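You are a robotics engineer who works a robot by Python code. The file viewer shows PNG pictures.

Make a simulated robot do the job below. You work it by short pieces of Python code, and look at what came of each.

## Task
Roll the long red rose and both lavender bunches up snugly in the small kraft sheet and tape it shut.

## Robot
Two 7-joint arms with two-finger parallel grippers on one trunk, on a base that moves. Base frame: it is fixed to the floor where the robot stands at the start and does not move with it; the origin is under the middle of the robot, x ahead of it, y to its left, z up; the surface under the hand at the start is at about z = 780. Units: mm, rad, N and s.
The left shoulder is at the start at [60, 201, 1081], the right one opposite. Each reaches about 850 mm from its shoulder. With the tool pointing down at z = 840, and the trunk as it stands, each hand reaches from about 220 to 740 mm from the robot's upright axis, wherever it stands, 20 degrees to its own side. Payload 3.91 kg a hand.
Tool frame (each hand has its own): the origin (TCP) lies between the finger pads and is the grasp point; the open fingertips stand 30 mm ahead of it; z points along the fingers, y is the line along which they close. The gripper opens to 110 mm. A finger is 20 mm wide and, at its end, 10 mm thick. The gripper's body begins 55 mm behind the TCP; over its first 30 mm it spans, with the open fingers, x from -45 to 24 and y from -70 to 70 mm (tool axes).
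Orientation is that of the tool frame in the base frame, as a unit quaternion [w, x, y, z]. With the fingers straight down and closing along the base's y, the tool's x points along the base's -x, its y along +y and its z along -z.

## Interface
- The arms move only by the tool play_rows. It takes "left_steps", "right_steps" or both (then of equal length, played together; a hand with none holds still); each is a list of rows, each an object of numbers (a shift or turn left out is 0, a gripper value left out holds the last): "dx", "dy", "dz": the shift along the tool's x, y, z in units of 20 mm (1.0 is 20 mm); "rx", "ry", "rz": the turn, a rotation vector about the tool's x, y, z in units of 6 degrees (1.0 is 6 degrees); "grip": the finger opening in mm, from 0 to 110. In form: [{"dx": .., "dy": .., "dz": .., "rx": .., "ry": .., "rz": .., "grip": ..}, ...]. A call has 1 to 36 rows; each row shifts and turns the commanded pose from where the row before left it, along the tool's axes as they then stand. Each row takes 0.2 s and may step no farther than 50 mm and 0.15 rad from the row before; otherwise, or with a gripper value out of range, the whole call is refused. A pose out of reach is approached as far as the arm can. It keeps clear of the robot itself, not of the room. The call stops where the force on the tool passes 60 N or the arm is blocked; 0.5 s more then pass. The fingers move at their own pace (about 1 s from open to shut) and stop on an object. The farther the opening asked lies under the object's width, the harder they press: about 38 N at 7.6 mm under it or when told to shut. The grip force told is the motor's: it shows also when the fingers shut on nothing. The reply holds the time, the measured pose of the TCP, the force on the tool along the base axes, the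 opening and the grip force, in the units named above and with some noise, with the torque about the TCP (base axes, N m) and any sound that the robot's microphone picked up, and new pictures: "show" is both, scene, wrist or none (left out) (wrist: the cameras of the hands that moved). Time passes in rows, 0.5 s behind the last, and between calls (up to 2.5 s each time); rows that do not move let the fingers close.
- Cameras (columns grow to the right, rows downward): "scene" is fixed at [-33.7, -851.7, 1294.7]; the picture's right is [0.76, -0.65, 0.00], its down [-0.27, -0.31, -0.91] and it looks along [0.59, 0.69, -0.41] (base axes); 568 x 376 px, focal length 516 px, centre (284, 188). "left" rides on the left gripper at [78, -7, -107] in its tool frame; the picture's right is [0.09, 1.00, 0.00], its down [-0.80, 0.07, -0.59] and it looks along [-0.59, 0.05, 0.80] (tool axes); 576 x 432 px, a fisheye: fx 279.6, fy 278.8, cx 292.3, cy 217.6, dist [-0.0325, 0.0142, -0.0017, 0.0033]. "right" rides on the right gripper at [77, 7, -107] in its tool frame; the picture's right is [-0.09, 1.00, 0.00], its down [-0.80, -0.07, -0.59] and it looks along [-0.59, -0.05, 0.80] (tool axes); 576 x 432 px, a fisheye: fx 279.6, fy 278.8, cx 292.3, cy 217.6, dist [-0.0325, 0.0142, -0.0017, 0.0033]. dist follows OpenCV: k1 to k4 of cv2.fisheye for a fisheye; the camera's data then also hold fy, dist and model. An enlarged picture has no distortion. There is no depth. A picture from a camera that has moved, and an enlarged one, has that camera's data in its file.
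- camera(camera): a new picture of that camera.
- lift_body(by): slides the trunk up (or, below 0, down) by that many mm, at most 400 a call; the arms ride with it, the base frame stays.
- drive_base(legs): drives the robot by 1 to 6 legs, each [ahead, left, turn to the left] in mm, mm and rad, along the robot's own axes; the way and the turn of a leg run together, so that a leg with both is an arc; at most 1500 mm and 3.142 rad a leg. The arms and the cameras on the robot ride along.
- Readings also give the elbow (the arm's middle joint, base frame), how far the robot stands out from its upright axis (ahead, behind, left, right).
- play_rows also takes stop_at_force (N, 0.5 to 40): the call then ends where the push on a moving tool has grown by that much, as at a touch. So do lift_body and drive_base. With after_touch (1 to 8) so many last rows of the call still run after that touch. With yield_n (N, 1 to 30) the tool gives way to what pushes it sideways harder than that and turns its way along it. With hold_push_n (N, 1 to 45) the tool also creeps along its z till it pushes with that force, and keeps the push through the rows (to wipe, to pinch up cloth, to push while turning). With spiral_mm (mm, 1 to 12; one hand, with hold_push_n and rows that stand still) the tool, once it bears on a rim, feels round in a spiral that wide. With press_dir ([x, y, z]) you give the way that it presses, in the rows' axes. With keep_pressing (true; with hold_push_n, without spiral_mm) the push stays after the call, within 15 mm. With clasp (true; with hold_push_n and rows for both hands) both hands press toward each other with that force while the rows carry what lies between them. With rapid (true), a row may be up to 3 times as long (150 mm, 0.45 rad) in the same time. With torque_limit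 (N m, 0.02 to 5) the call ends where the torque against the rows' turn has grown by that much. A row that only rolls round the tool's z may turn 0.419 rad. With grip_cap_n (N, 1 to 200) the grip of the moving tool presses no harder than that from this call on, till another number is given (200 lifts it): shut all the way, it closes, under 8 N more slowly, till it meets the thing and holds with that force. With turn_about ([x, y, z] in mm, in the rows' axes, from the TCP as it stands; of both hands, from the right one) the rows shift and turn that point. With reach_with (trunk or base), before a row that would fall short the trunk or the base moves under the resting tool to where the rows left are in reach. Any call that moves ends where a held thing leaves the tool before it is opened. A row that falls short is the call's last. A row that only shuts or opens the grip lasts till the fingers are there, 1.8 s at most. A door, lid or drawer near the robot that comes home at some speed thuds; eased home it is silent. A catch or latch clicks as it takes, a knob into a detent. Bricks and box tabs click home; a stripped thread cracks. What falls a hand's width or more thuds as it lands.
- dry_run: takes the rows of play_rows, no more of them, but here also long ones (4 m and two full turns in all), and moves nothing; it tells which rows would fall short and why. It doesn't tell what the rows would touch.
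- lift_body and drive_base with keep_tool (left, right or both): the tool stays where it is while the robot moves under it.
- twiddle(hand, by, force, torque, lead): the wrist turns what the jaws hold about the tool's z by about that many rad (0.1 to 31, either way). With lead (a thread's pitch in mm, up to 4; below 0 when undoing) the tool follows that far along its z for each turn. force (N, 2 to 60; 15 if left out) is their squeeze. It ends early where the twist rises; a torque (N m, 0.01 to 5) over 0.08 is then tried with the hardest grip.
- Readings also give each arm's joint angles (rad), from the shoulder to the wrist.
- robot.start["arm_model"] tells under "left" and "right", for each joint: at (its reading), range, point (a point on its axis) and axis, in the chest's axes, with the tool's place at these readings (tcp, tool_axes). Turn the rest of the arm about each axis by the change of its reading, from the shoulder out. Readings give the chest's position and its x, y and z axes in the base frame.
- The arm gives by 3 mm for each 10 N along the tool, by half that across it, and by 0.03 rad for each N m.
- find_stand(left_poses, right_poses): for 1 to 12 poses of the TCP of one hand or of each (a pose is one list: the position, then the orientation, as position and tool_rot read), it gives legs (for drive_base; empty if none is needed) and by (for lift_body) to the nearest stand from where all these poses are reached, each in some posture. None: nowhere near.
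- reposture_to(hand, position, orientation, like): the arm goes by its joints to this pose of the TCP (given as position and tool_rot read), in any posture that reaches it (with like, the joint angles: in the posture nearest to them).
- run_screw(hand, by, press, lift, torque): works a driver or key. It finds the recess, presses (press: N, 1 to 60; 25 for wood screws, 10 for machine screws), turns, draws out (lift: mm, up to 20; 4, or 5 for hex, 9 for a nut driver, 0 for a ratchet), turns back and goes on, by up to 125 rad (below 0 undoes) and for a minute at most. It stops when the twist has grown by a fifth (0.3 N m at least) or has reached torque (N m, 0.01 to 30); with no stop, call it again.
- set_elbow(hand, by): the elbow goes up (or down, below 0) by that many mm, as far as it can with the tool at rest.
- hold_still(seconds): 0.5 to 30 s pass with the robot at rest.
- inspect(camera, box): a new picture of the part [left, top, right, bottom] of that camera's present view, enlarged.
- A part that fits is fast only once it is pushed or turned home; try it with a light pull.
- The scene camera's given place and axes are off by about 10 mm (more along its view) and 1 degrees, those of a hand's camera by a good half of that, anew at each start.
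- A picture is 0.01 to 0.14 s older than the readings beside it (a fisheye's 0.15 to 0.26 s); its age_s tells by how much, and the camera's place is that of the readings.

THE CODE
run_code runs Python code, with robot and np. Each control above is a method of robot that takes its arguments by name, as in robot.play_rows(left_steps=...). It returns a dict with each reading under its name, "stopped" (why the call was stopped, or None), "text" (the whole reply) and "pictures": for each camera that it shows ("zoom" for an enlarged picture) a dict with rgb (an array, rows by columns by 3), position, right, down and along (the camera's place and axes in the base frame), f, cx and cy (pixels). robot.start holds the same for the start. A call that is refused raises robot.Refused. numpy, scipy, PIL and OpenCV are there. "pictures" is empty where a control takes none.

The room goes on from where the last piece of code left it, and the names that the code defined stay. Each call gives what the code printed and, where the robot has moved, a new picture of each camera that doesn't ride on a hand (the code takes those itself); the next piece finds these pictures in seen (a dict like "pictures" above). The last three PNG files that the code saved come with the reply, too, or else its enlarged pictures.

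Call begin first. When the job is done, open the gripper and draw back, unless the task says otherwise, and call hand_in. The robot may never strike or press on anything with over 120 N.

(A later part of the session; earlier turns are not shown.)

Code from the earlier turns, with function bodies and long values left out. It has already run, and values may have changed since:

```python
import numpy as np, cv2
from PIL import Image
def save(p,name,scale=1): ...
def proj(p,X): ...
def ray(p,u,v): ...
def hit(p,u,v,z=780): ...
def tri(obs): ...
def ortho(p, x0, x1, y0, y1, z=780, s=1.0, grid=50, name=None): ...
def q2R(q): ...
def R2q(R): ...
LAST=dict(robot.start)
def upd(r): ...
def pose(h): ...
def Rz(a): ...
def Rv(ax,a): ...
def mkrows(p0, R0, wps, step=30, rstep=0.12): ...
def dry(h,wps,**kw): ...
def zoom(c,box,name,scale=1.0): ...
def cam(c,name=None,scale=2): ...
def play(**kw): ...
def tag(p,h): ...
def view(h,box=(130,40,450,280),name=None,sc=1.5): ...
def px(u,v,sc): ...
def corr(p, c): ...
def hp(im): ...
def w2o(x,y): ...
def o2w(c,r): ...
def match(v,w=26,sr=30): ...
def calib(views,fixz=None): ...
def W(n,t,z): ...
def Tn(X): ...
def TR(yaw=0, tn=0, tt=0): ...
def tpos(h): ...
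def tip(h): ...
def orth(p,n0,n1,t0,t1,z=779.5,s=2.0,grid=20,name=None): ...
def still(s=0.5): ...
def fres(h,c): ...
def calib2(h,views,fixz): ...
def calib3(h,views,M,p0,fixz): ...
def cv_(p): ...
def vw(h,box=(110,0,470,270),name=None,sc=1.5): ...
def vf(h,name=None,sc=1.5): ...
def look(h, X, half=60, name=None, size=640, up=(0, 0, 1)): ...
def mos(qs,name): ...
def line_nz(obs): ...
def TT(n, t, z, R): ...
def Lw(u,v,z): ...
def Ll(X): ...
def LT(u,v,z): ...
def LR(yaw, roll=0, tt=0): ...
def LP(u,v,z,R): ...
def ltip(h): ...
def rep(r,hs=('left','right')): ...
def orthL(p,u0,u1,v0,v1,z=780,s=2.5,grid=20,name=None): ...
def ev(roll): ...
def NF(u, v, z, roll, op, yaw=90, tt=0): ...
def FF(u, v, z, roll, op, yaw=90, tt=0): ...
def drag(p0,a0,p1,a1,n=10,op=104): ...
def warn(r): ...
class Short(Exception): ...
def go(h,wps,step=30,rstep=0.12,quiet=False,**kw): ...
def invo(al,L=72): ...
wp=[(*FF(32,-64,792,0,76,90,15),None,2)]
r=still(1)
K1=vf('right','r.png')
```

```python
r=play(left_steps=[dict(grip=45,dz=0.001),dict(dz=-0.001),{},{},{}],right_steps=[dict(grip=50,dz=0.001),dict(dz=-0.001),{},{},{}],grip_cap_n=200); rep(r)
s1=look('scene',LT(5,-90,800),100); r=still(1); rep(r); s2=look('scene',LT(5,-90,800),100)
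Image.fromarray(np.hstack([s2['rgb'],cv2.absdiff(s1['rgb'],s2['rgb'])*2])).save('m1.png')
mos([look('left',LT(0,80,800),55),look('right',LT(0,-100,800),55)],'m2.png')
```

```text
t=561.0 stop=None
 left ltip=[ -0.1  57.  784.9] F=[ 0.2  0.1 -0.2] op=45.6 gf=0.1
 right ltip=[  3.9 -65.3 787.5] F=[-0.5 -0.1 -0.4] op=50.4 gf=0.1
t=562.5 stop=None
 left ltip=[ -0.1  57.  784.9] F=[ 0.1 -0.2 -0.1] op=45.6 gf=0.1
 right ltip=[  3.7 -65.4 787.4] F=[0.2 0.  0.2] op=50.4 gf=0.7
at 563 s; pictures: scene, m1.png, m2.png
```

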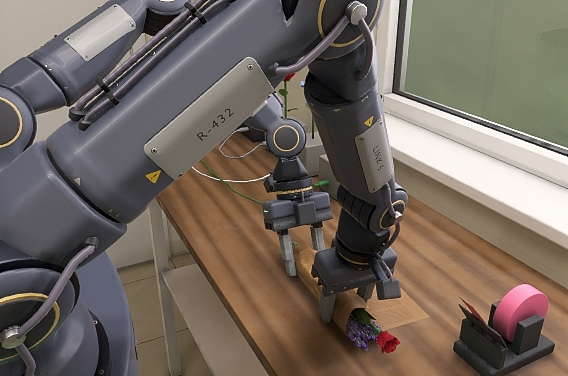

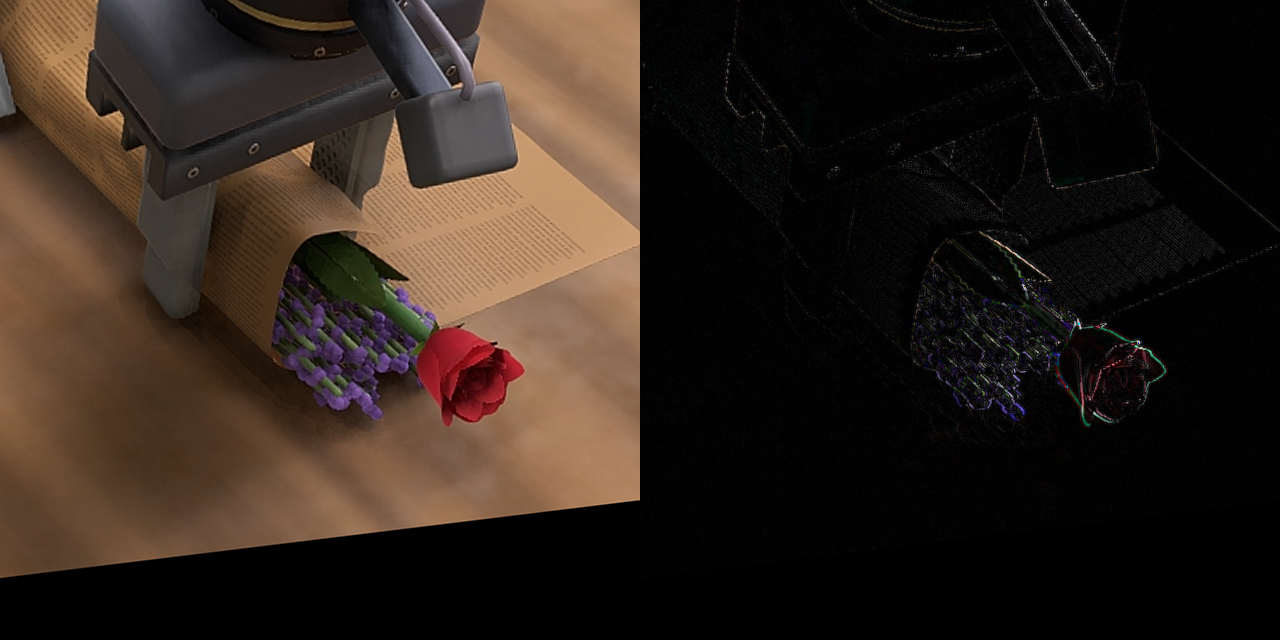

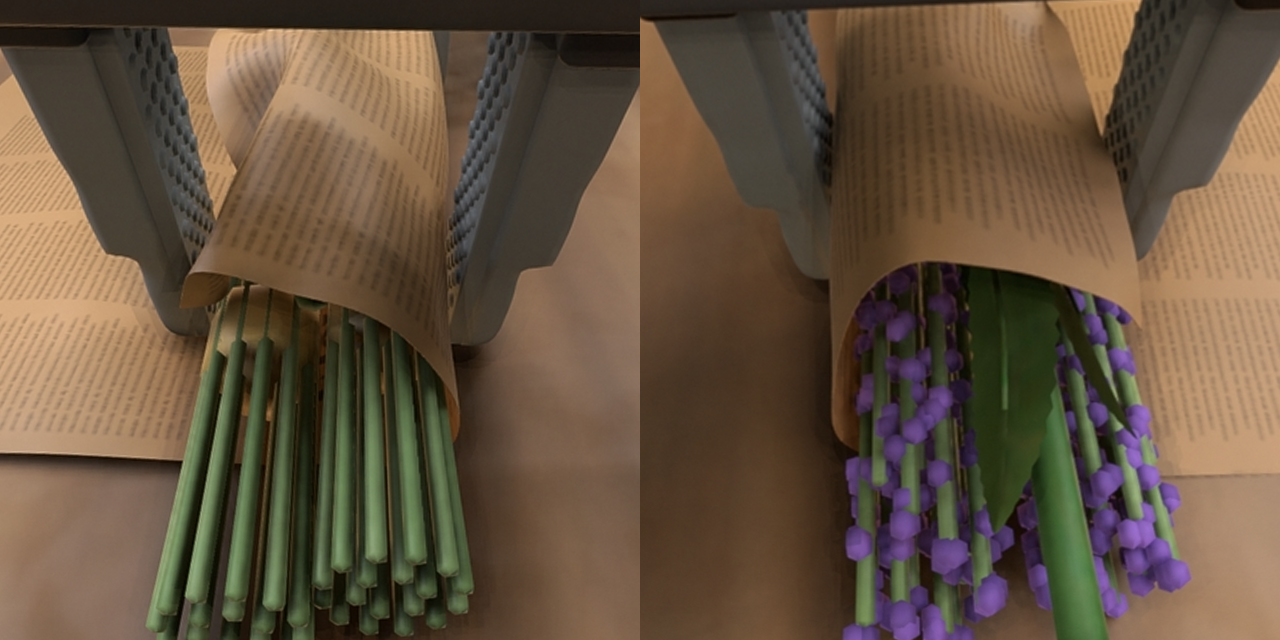

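```python
Rr_=LR(90,0,15)
r=go('right',[(LP(5,-65,788,Rr_),Rr_,64,3),(LP(5,-75,850,Rr_),Rr_,None,4)],quiet=True)
Ra=LR(90)
r=go('right',[(LP(8,-142,850,Ra),Ra,28,4),(LP(8,-142,835,Ra),Ra,28,2)])
K1=vw('right',(150,60,430,280))
orthL(K1,-50,60,-200,-70,z=809,s=5,grid=10,name='o1.png')
mos([look('left',LT(0,40,800),90),look('scene',LT(0,-40,805),130)],'m2.png')
```

```text
t=566.1 stop=None
 right ltip=[   7.9 -142.6  834.5] F=[-0.2 -0.5  0.3] op=28.4 gf=0.1
at 567 s; pictures: scene, o1.png, m2.png
```

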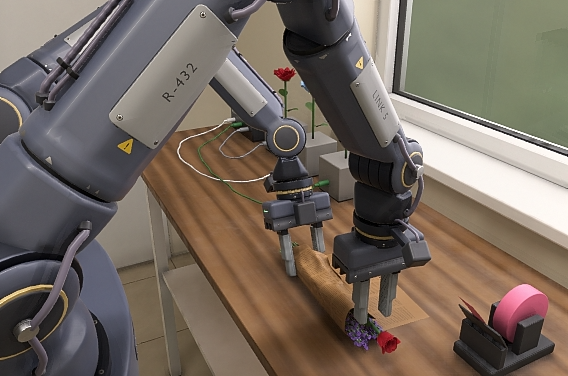

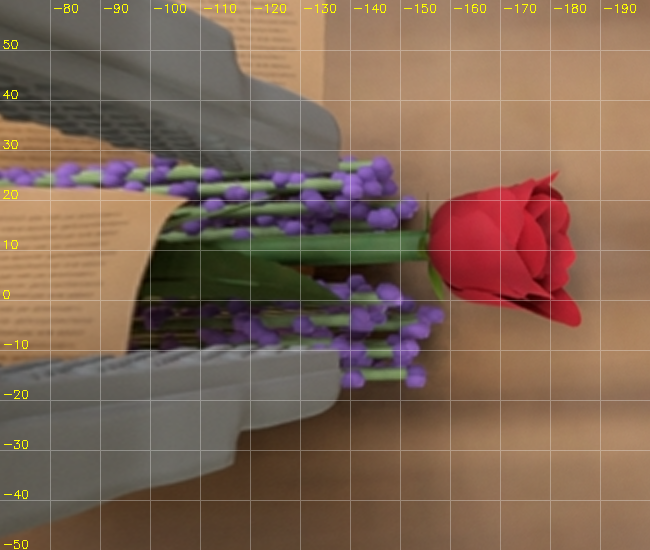

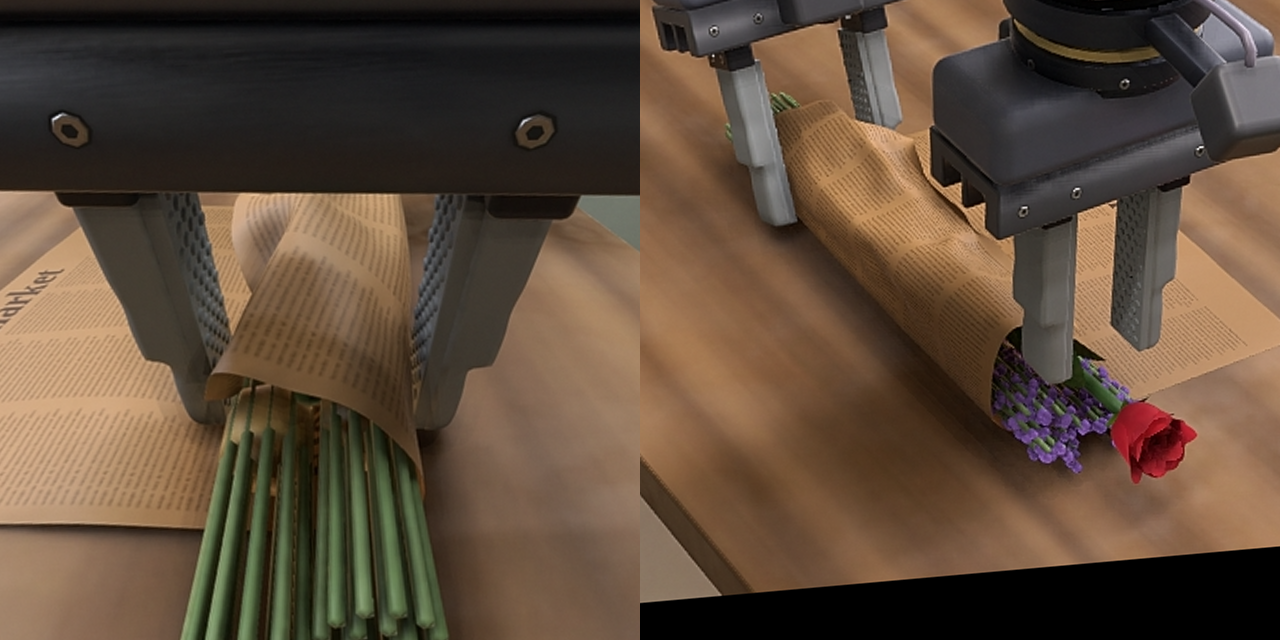

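```python
def wipe(v,uc,end=0,op=70,tt=12):
    pts=[(-29,850),(-27,833),(-22,823.5),(-15,827),(-5,827.5),(5,826.5),(11,823),(16,815),(19,810)][:9-end]
    wp=[(*FF(uc+pts[0][0],v,pts[0][1],0,op,90,tt),op)]+[(*FF(uc+u,v,z,0,op,90,tt),None,2) for u,z in pts[1:]]
    return go('right',wp)
r=go('right',[(LP(0,-130,860,Ra),Ra,70)],quiet=True)
wipe(-78,7); a1=look('right',LT(5,-80,805),70)
r=go('right',[(*FF(34,-78,822,0,70,90,12),None,2),(*FF(30,-78,855,0,70,90,12),None,2)],quiet=True)
wipe(-15,4); a2=look('right',LT(5,-50,805),80)
mos([a1,a2],'m1.png')
r=go('right',[(*FF(32,-15,822,0,70,90,12),None,2),(*FF(30,-15,860,0,70,90,12),None,2),(LP(75,-100,850,LR(90,10,35)),LR(90,10,35),110)],quiet=True)
mos([look('right',LT(10,-30,805),90),look('scene',LT(0,-10,805),130)],'m2.png')
```

```text
t=572.2 stop=None
 right ltip=[ -9.9 -79.3 809.7] F=[-0.8  0.4  0.6] op=69.3 gf=0.0
t=577.6 stop=None
 right ltip=[-11.5 -14.6 809.9] F=[-0.7 -0.1  0.5] op=69.3 gf=0.1
at 581 s; pictures: scene, m1.png, m2.png
```

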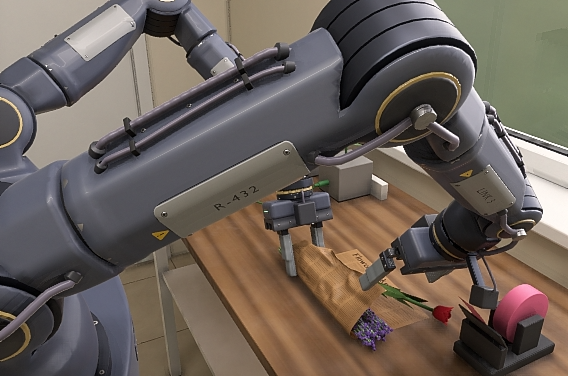

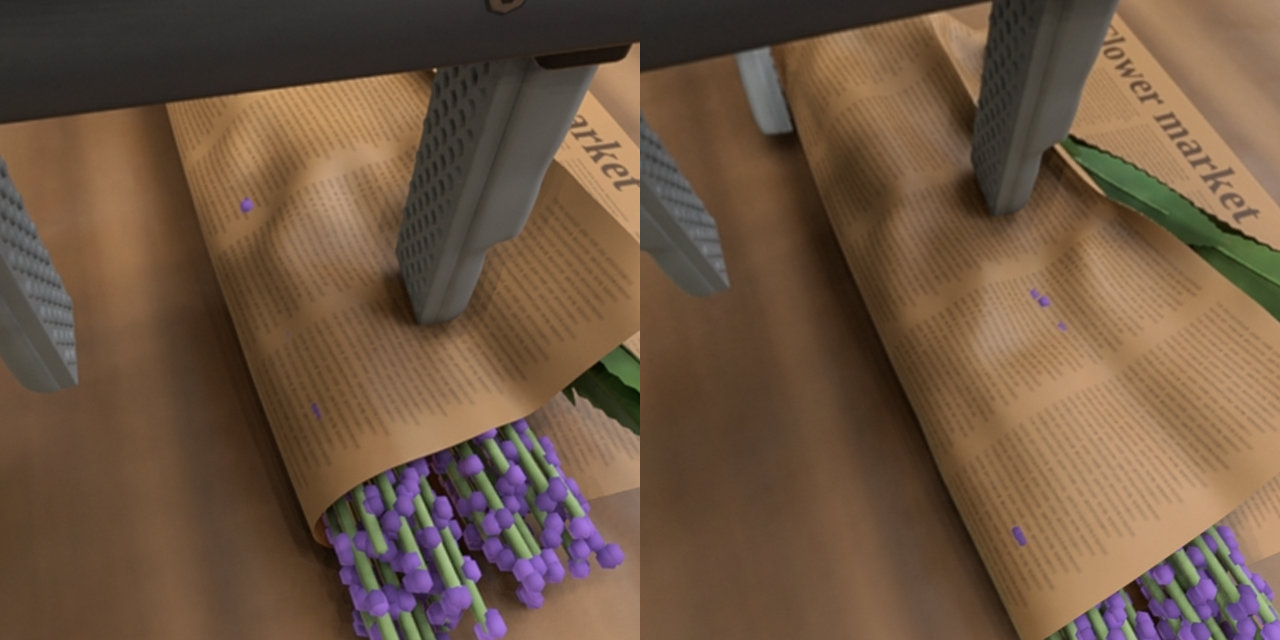

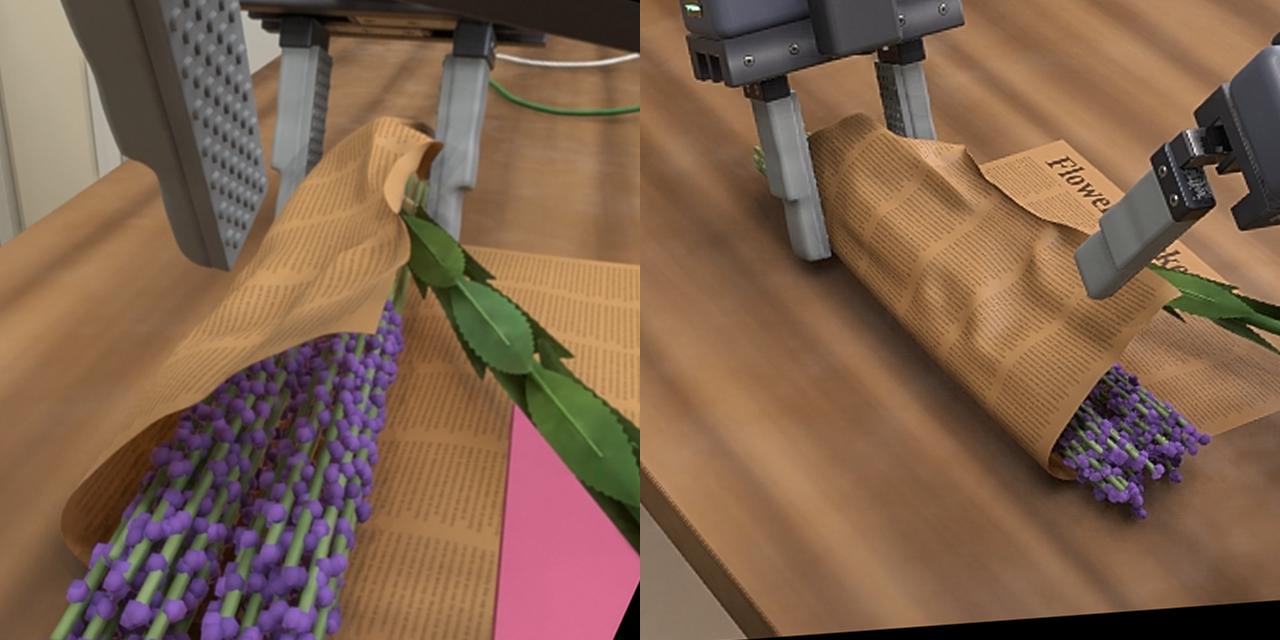

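```python
a1=look('scene',(630,-494,870),80)
p,R=pose('right')
print(Tn(cv_(tag(cam('right'),'right'))['position']))
r=go('right',[(p+np.array([0,0,70]),R),(LP(60,-60,920,LR(90)),LR(90))],step=15); still()
mos([a1,look('scene',(630,-494,870),80)],'m1.png')
K1=vw('right'); orthL(K1,-70,150,-210,160,z=790,s=3,name='o1.png');
```

```text
[ 600.74272063 -504.31257553  920.18574299]
t=583.3 stop=None
 right ltip=[ 61.1 -61.1 921.5] F=[ 0.4 -0.6 -0.5] op=109.5 gf=0.1
at 585 s; pictures: scene, m1.png, o1.png
```

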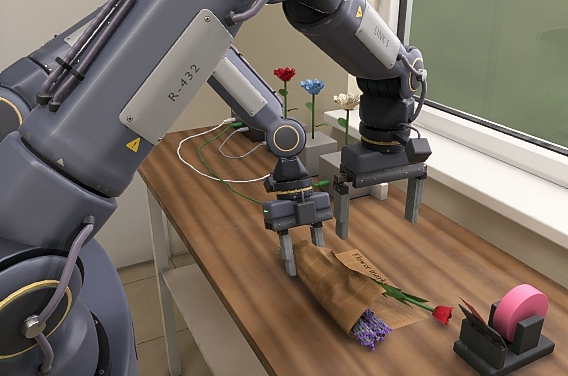

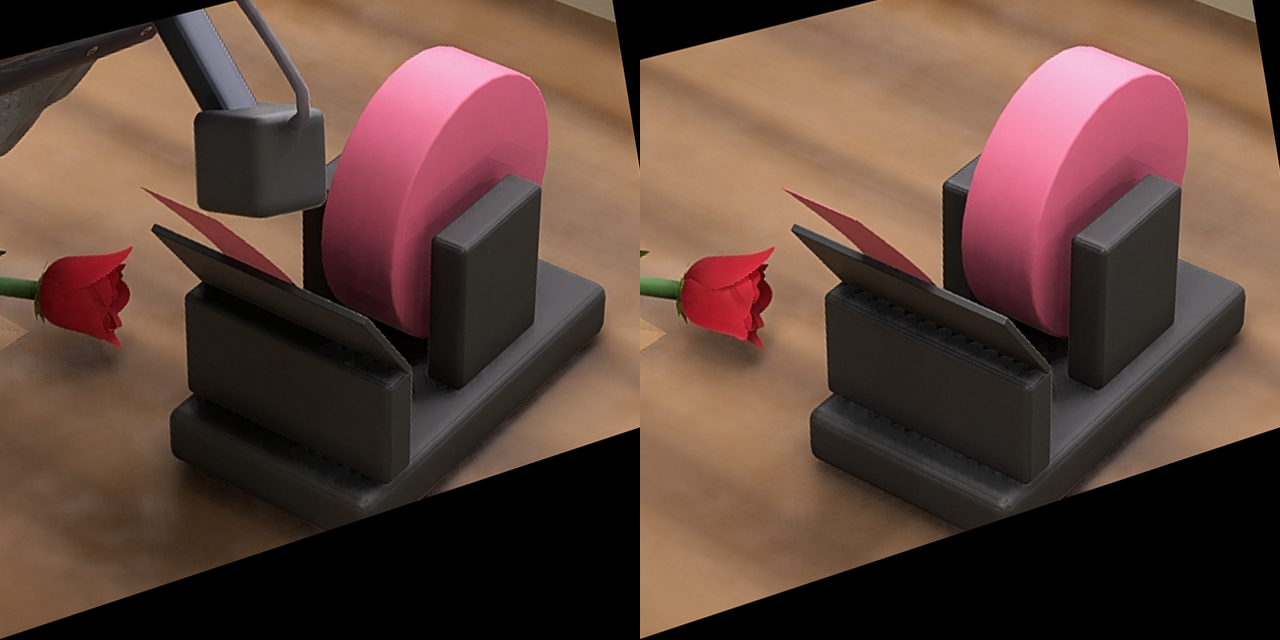

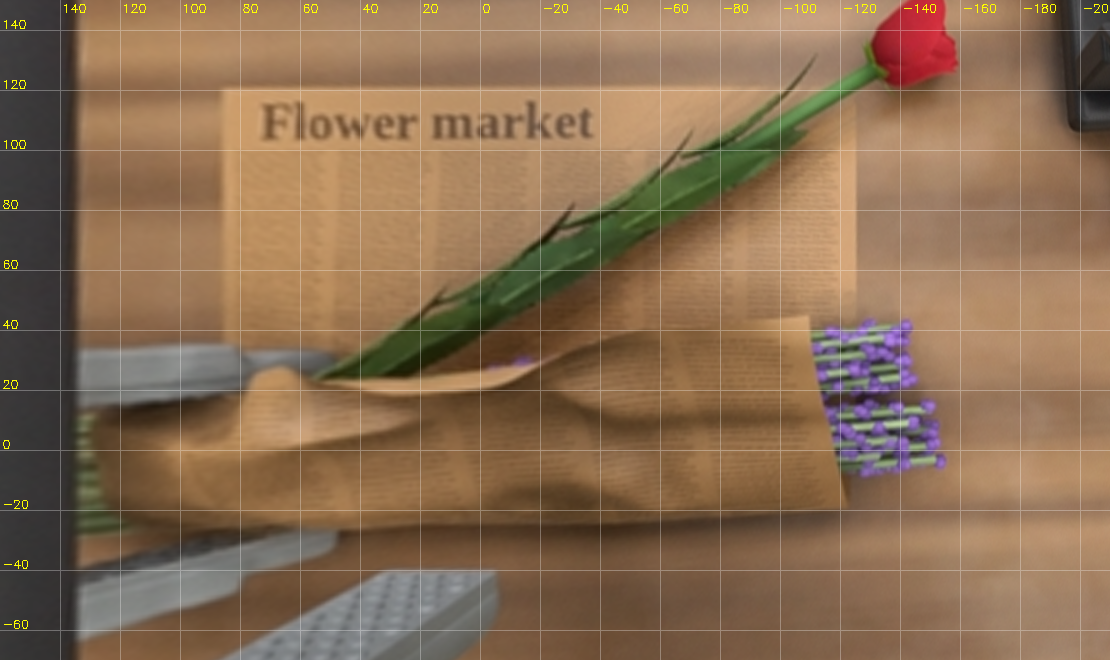

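```python
Rl=LR(-90,0,-22)
r=go('left',[(LP(0,58,787,Rl),Rl,58,3),(LP(0,70,820,Rl),Rl,None,4),(LP(-3,110,865,Rl),Rl,70,3)]); 
K2=vw('left',(150,30,430,280)); K1=vw('right')
orthL(K2,-70,90,20,190,z=790,s=4,grid=10,name='o2.png')
orthL(K1,-70,150,-210,160,z=790,s=3,name='o1.png')
mos([look('left',LT(5,80,805),70),look('scene',LT(20,-10,805),150)],'m2.png')
```

```text
t=589.6 stop=None
 left ltip=[ -3.6 110.5 864.8] F=[0.4 0.8 1. ] op=69.8 gf=0.0
at 590 s; pictures: scene, o2.png, o1.png, m2.png
```

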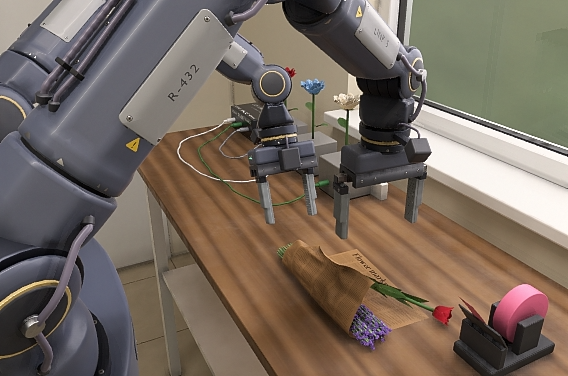

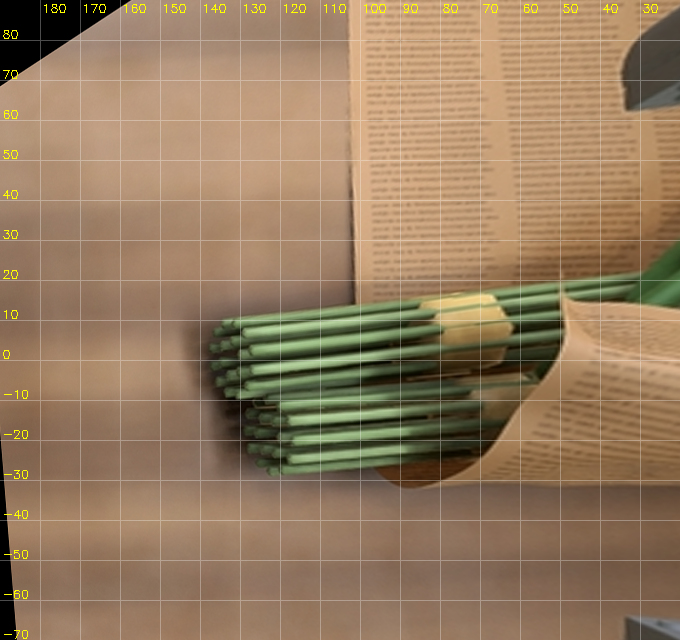

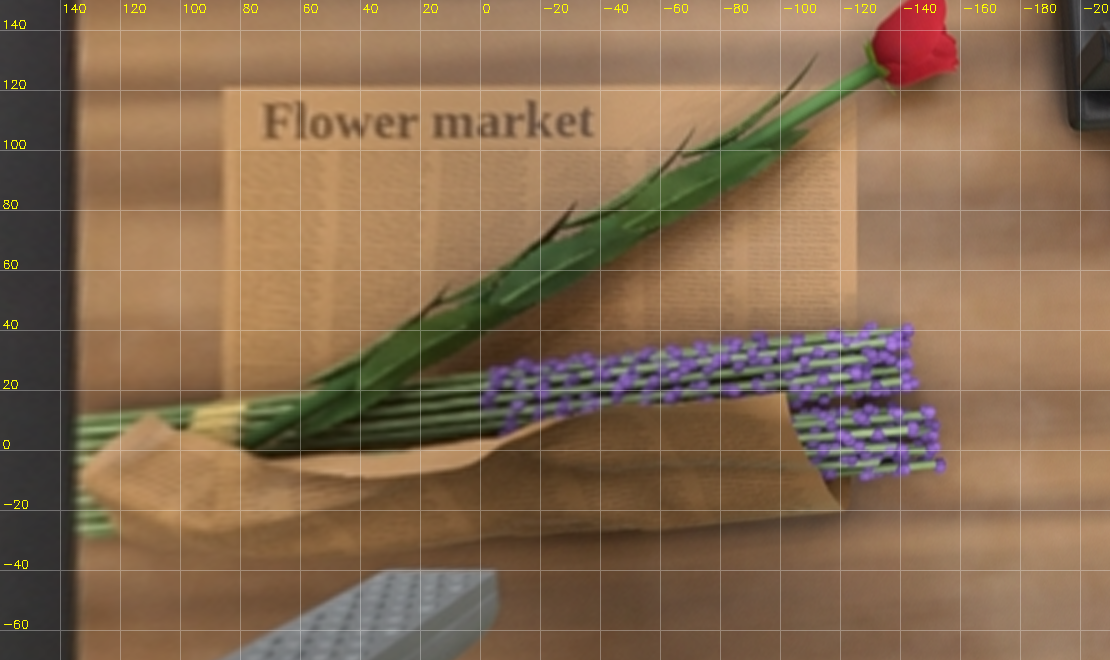

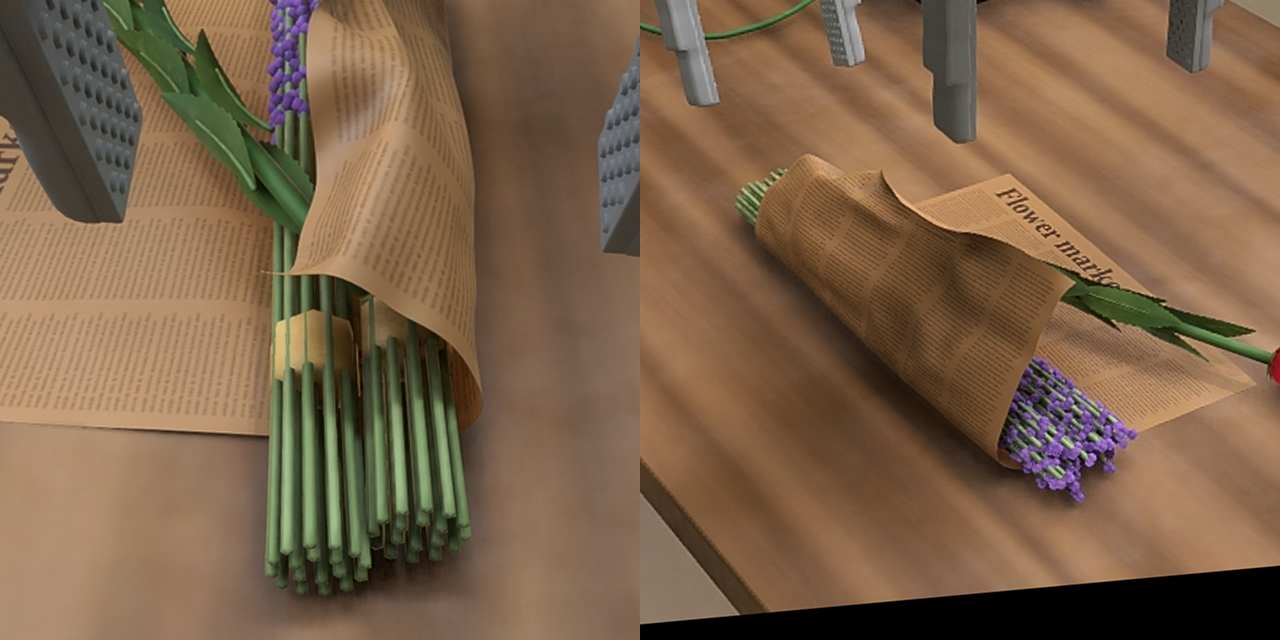

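```python
Rq=LR(119.2)
r=go('right',[(LP(79,-58.5,850,Rq),Rq,40),(LP(79,-58.5,825,Rq),Rq,38,2)],quiet=True)
a1=look('right',LT(79,-58,800),50,up=(1,0,0))
r=go('right',[(LP(79,-58.5,791,Rq),Rq,None,6)])
r=play(right_steps=[dict(grip=26,dz=0.001),dict(grip=16,dz=-0.001),dict(grip=0),{},{}],grip_cap_n=10); rep(r,['right'])
a2=look('right',LT(79,-58,800),50,up=(1,0,0))
mos([a1,a2],'m1.png')
```

```text
t=593.1 stop=None
 right ltip=[ 79.1 -59.7 789.5] F=[ 0.1  0.3 -0.1] op=38.2 gf=0.1
t=595.5 stop=None
 right ltip=[ 79.6 -59.6 789.5] F=[ 0.  -0.1  0.1] op=20.2 gf=9.1
at 596 s; pictures: scene, m1.png
```

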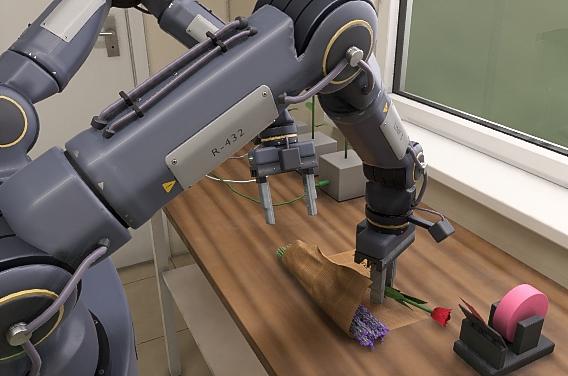

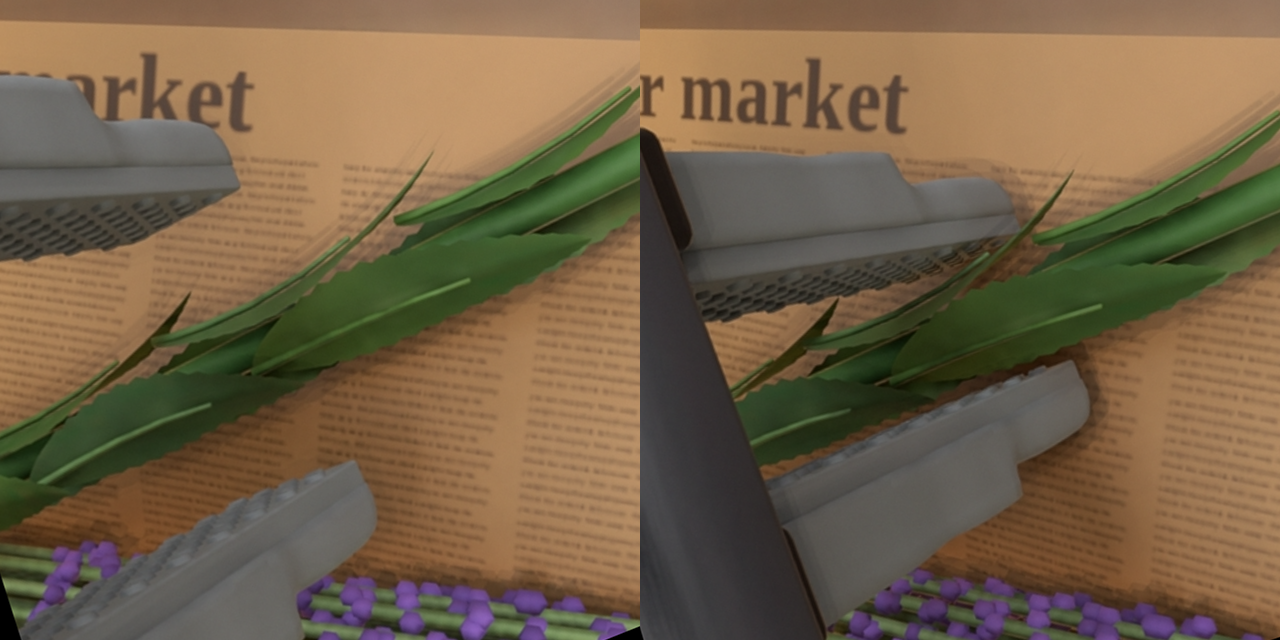

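```python
R1=LR(92); R2=LR(92,0,-3.5)
r=go('right',[(LP(79,-58.5,797,Rq),Rq,None,2),(LP(76,-64,797,R1),R1,None,8),(LP(64,-67,797,R2),R2,None,3),(LP(64,-67,783.5,R2),R2,None,4)])
r=play(right_steps=[dict(grip=24,dz=0.001),dict(grip=28,dz=-0.001),dict(grip=32),{}],grip_cap_n=200)
r=go('right',[(LP(66,-67,830,R2),R2,None,3),(LP(60,-50,920,LR(90)),LR(90),110)],quiet=True); still()
K1=vw('right'); orthL(K1,-70,150,-210,160,z=790,s=3,name='o1.png')
K2=vw('left',(150,30,430,280)); orthL(K2,-70,90,20,190,z=790,s=4,grid=10,name='o2.png');
```

```text
t=599.3 stop=None
 right ltip=[ 63.3 -65.6 785. ] F=[ 0.2 -0.6 -0.4] op=20.2 gf=9.4
at 603 s; pictures: scene, o1.png, o2.png
```

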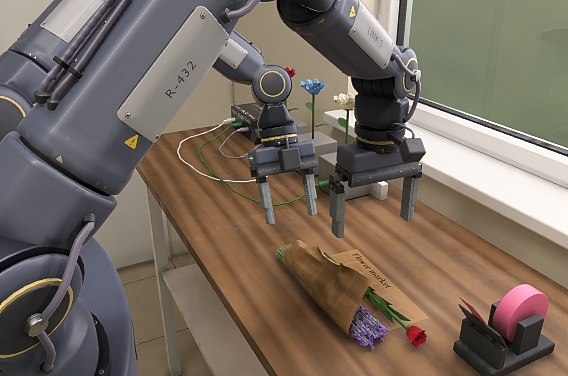

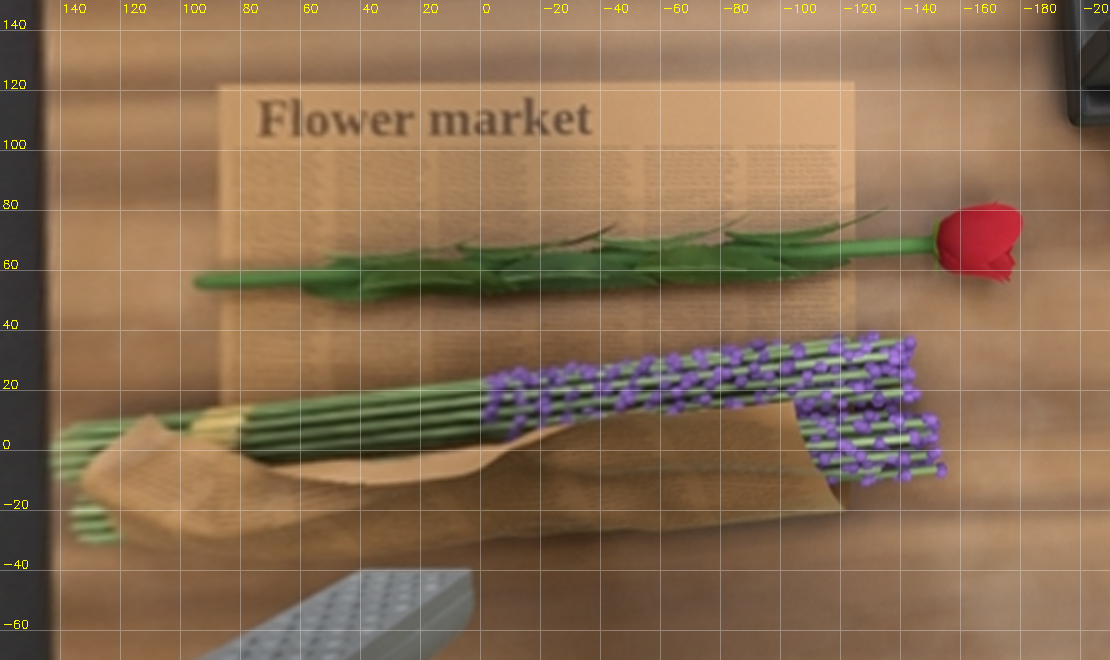

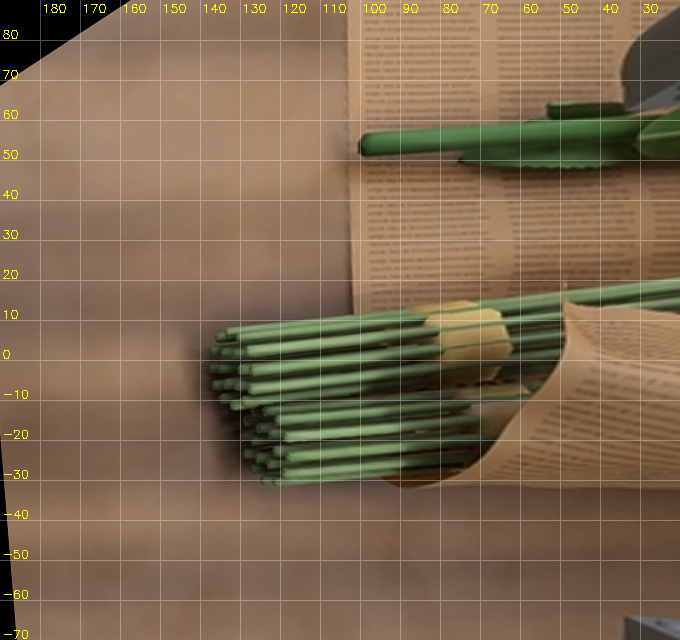

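```python
Rs=LR(-90+2,0,-35); Ra=LR(91)
r=go('left',[(LP(-11,135,830,Rs),Rs,56),(LP(-11,120,800,Rs),Rs,56,3),(LP(-11,118,786.5,Rs),Rs,None,3)])
r=go('right',[(LP(10,-138,860,Ra),Ra,64),(LP(10,-138,820,Ra),Ra,64,2),(LP(10,-138,785,Ra),Ra,None,5)])
n=8
rl=mkrows(*pose('left'),[(LP(-11+9.5*k,118,786.5,Rs),Rs,56-14*k,1) for k in np.linspace(1/n,1,n)])
rr=mkrows(*pose('right'),[(LP(10-8*k,-138,785,Ra),Ra,64-16*k,1) for k in np.linspace(1/n,1,n)])
r=play(left_steps=rl+[{}],right_steps=rr+[{}]); rep(r)
r=go('right',[(LP(2,-138,786,Ra),Ra,58,2),(LP(2,-138,870,Ra),Ra,None,4),(*FF(84,-35,880,0,110),110)],quiet=True)
r=go('right',[(*FF(84,-35,820,0,110),None,3)])
mos([look('right',LT(30,-60,800),100,up=(1,0,0)),look('scene',LT(20,-10,805),150)],'m2.png')
```

```text
t=604.6 stop=None
 left ltip=[-10.9 117.1 787.9] F=[-0.4 -0.3 -0.7] op=56.0 gf=0.1
t=607.2 stop=None
 right ltip=[   9.9 -138.5  784.8] F=[0.4 0.3 0. ] op=63.9 gf=0.1
t=609.8 stop=None
 left ltip=[ -1.6 117.7 786.6] F=[-0.7  0.1 -0.2] op=42.4 gf=0.2
 right ltip=[   2.  -138.7  784.8] F=[-0.6  0.6 -0.7] op=49.3 gf=6.7
t=613.7 stop=None
 right ltip=[ 27.8 -36.6 820.9] F=[-0.3  0.8  0.4] op=110.1 gf=0.0
at 614 s; pictures: scene, m2.png
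```

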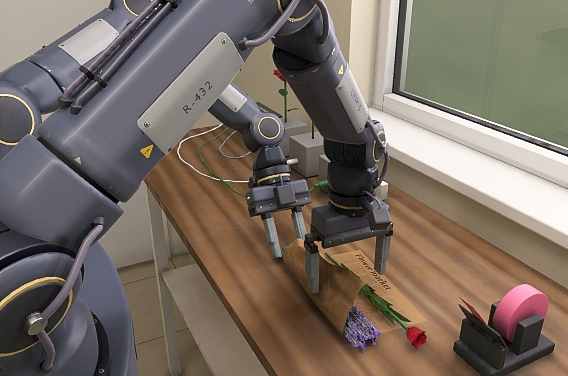

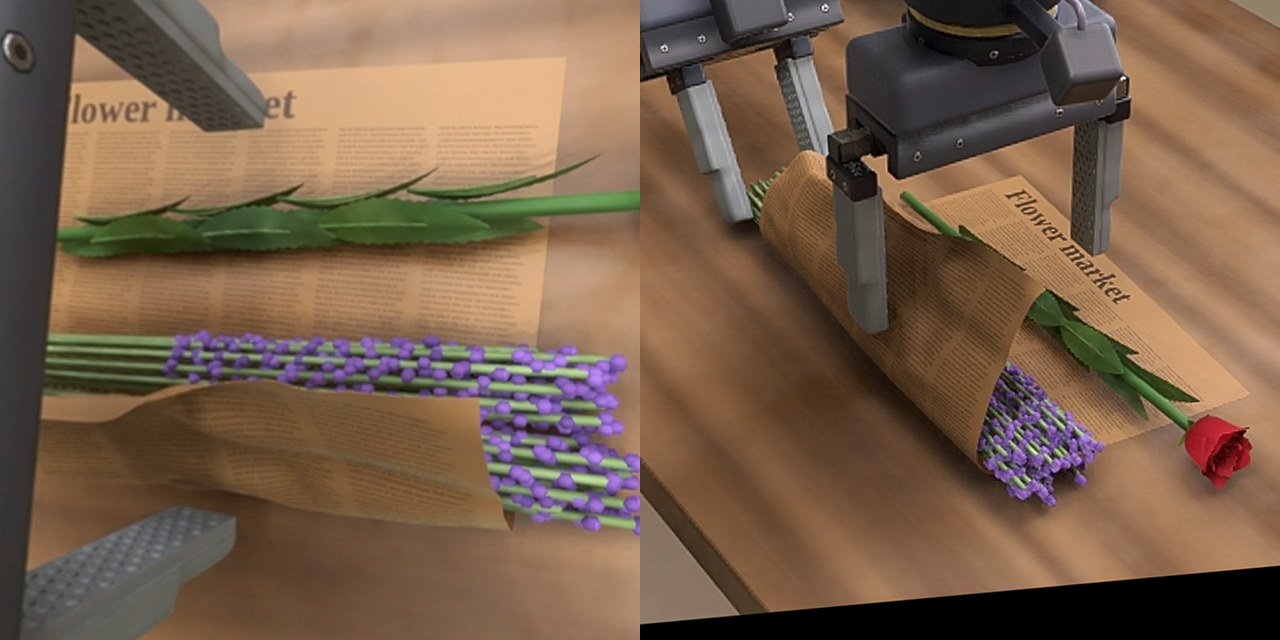

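```python
r=go('right',[(*FF(78,-35,805,0,110),None,2),(*FF(77,-35,785,0,110),None,4),(*FF(47.5,-35,785,0,110),None,12),(None,None,None,1)])
r=go('right',[(*FF(52,-35,786,0,110),None,2),(*FF(54,-35,840,0,110),None,3),(LP(60,-50,920,LR(90)),LR(90),110)],quiet=True); still()
K1=vw('right'); orthL(K1,-70,150,-210,160,z=790,s=3,name='o1.png')
mos([look('left',LT(15,80,800),80),look('scene',LT(20,-10,805),150)],'m2.png')
```

```text
t=617.7 stop=None
 right ltip=[ -8.1 -35.  784. ] F=[-0.2 -0.4  0. ] op=110.1 gf=0.1
at 621 s; pictures: scene, o1.png, m2.png
```

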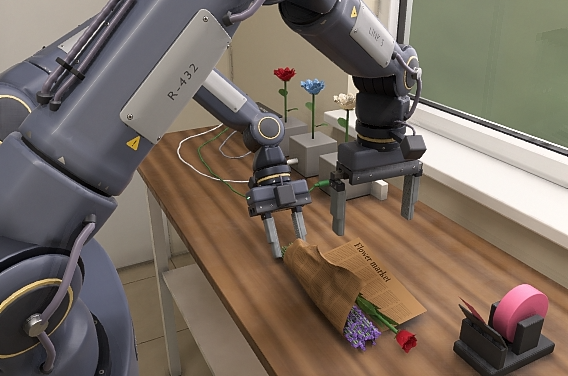

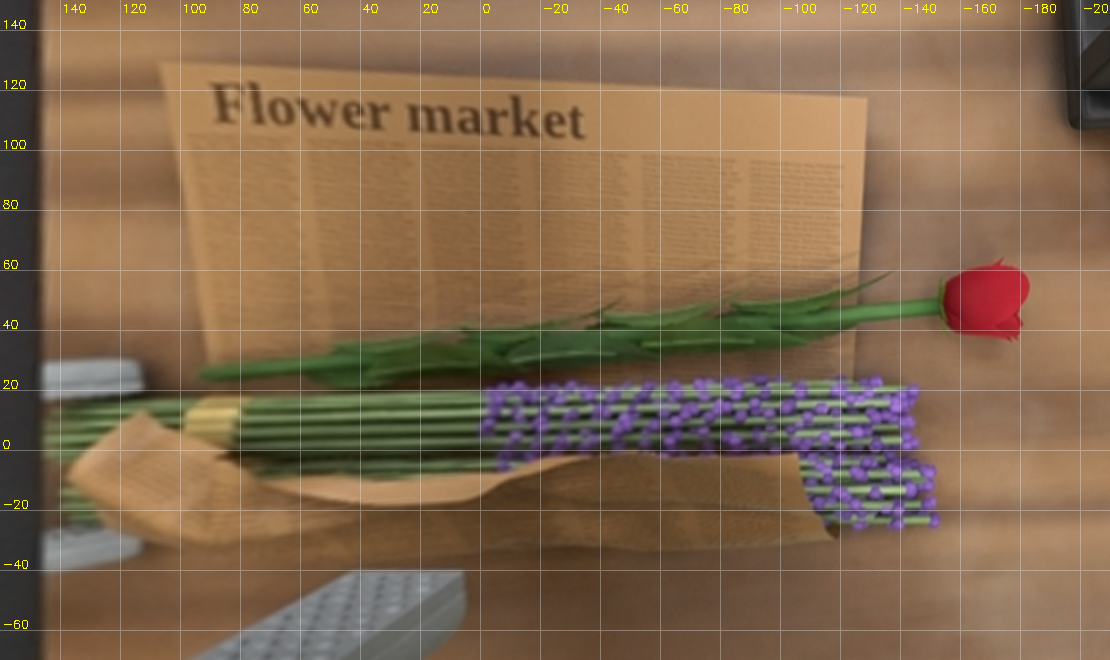

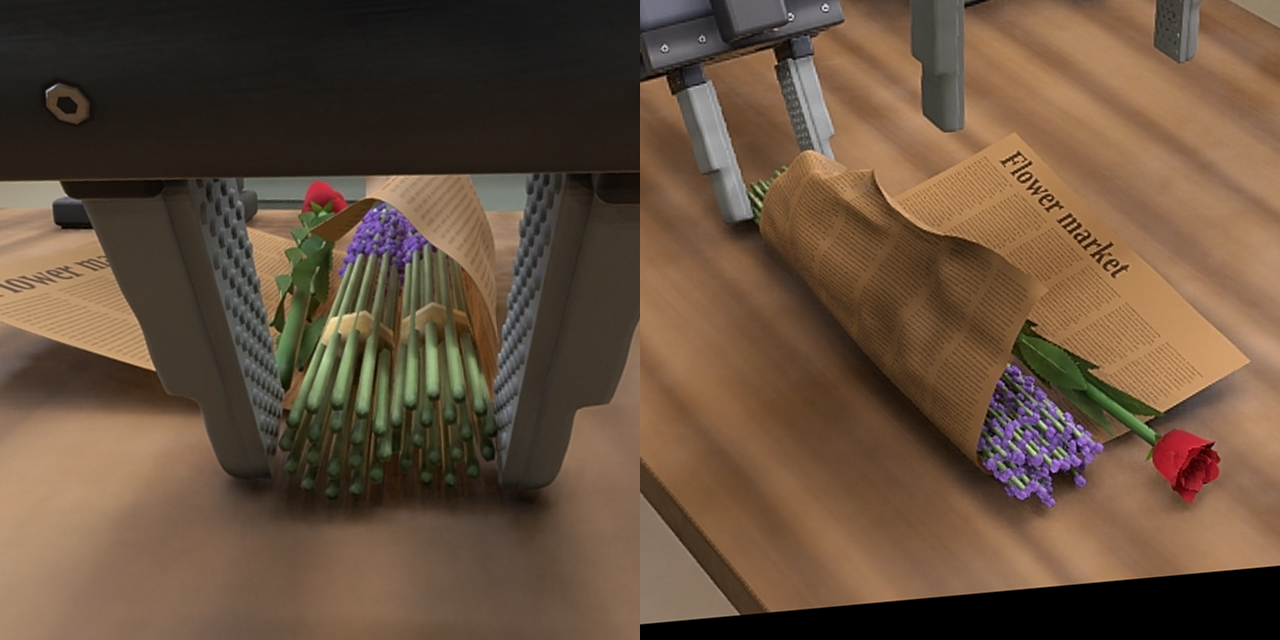

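```python
r=play(left_steps=[dict(grip=48,dz=0.001),{},{}])
r=upd(robot.drive_base(legs=[[62,0,0]],keep_tool='both')); rep(r); print(Tn(np.r_[LAST['robot x, y, heading'][:2],0]),LAST['left_joint angles'],LAST['right_joint angles'])
K1=vw('right'); orthL(K1,-70,150,-210,160,z=790,s=3,name='o1.png')
r=go('right',[(LP(110,-40,860,LR(90,15)),LR(90,15),40)]); still()
K3=vw('right',(150,30,430,280))
a_=orthL(K3,40,160,-150,60,z=781,s=3,grid=10); b_=orthL(K3,40,160,-150,60,z=795,s=3,grid=10)
Image.fromarray(np.vstack([a_,b_])).save('o2.png')
mos([look('left',LT(40,80,800),100),look('scene',LT(40,-10,805),150)],'m2.png')
```

```text
t=623.8 stop=None
 left ltip=[ -2.8 118.3 785.7] F=[-0.2  1.1  1.1] op=48.2 gf=0.0
 right ltip=[ 59.8 -48.1 921.2] F=[0.7 0.2 0.1] op=110.1 gf=0.1
[ 111.11056358 -248.45396487    0.        ] [0.585, 0.986, 0.51, 1.824, -0.374, 0.543, -1.534] [-0.483, 0.77, -0.166, 1.597, -0.271, 0.925, -0.963]
t=625.0 stop=None
 right ltip=[109.3 -40.5 859.5] F=[ 1.   0.4 -0.2] op=40.9 gf=0.0
at 626 s; pictures: scene, o1.png, o2.png, m2.png
```

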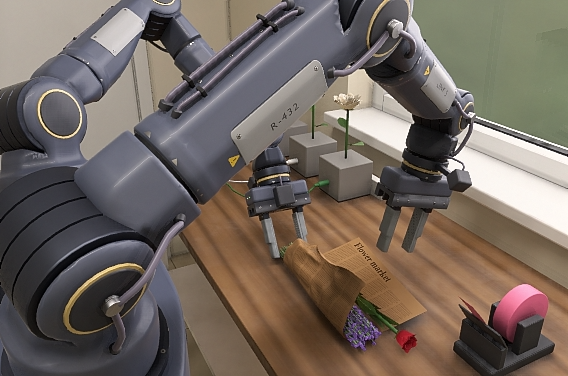

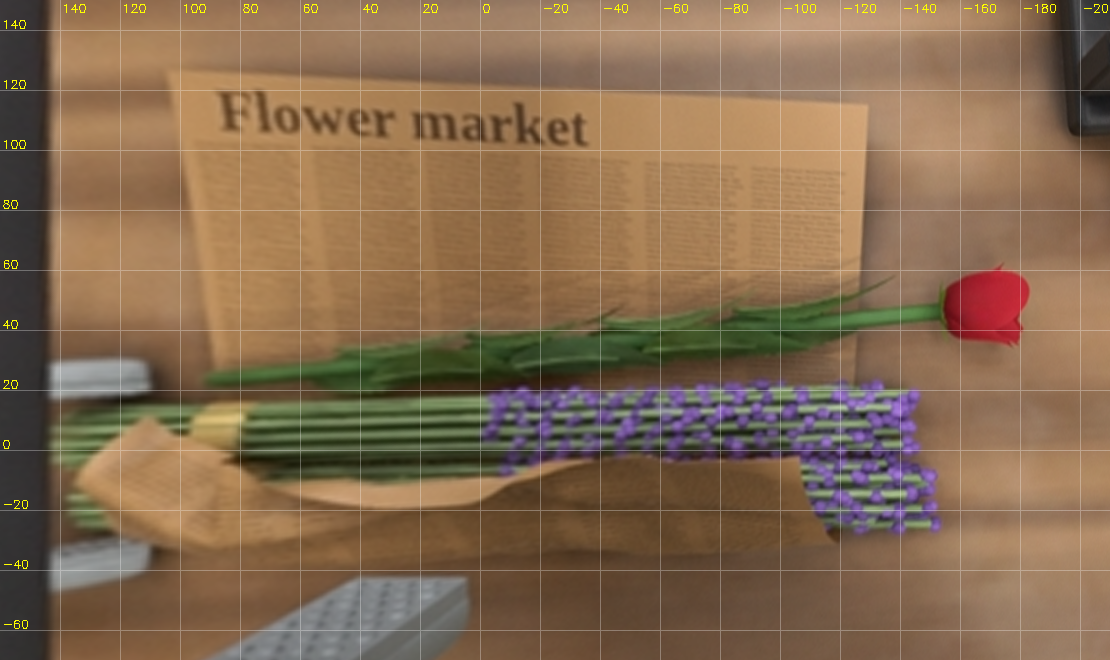

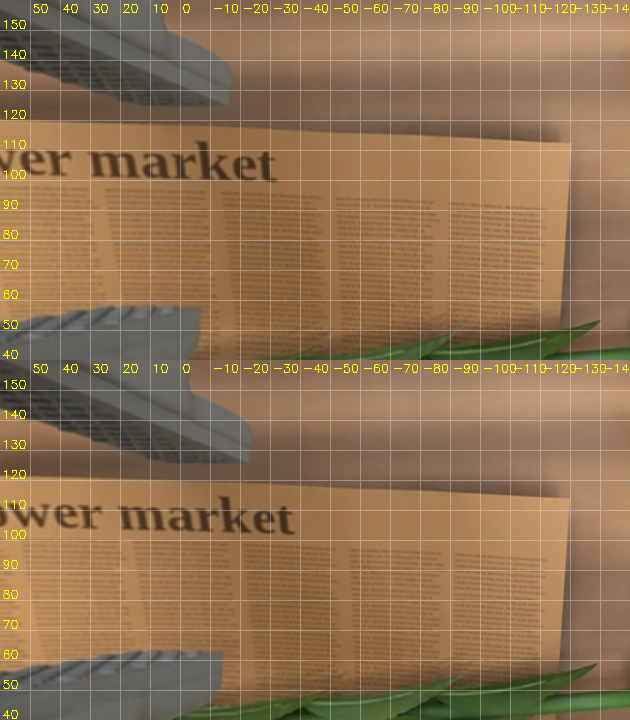

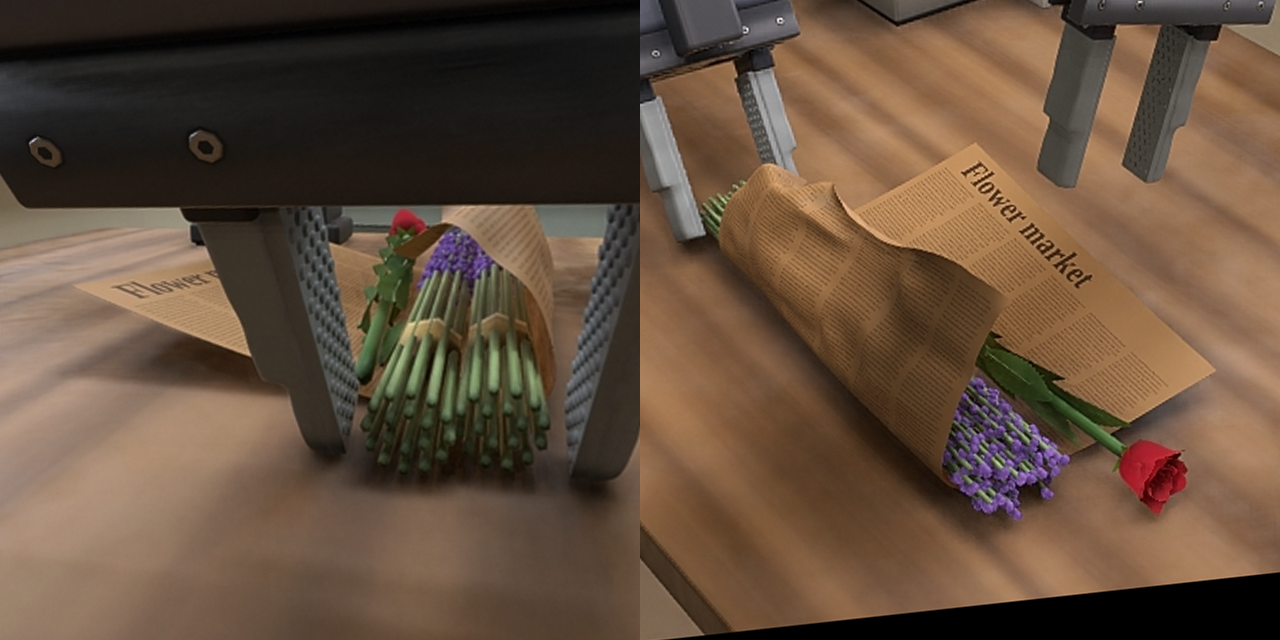

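```python
ql=look('left',LT(40,80,800),100)
X,e=tri([(ql,74,285),(K1,*proj(K1,Lw(126.5,104.5,790)))]); print('far-left',Ll(X).round(1),e)
X,e=tri([(K3,*proj(K3,Lw(112.3,-130,781))),(K1,*proj(K1,Lw(115,-129,790)))]); print('far-right',Ll(X).round(1),e)
for ro in (25,30,35,40):
    p,R=FF(112,-25,789,ro,30)
    print(ro,robot.dry_run(right_steps=mkrows(*pose('right'),[(p,R)],step=100,rstep=0.3))['text'][:220])
```

```text
far-left [121.8  89.5 807.9] [0.31083429842856536, 0.31083429842844446]
far-right [ 113.9 -129.2  794.8] [0.2426442048143323, 0.24264420481436133]
25 every row is in reach
30 every row is in reach
35 every row is in reach
40 every row is in reach
at 626 s; pictures: scene, 599_zoom.png
```

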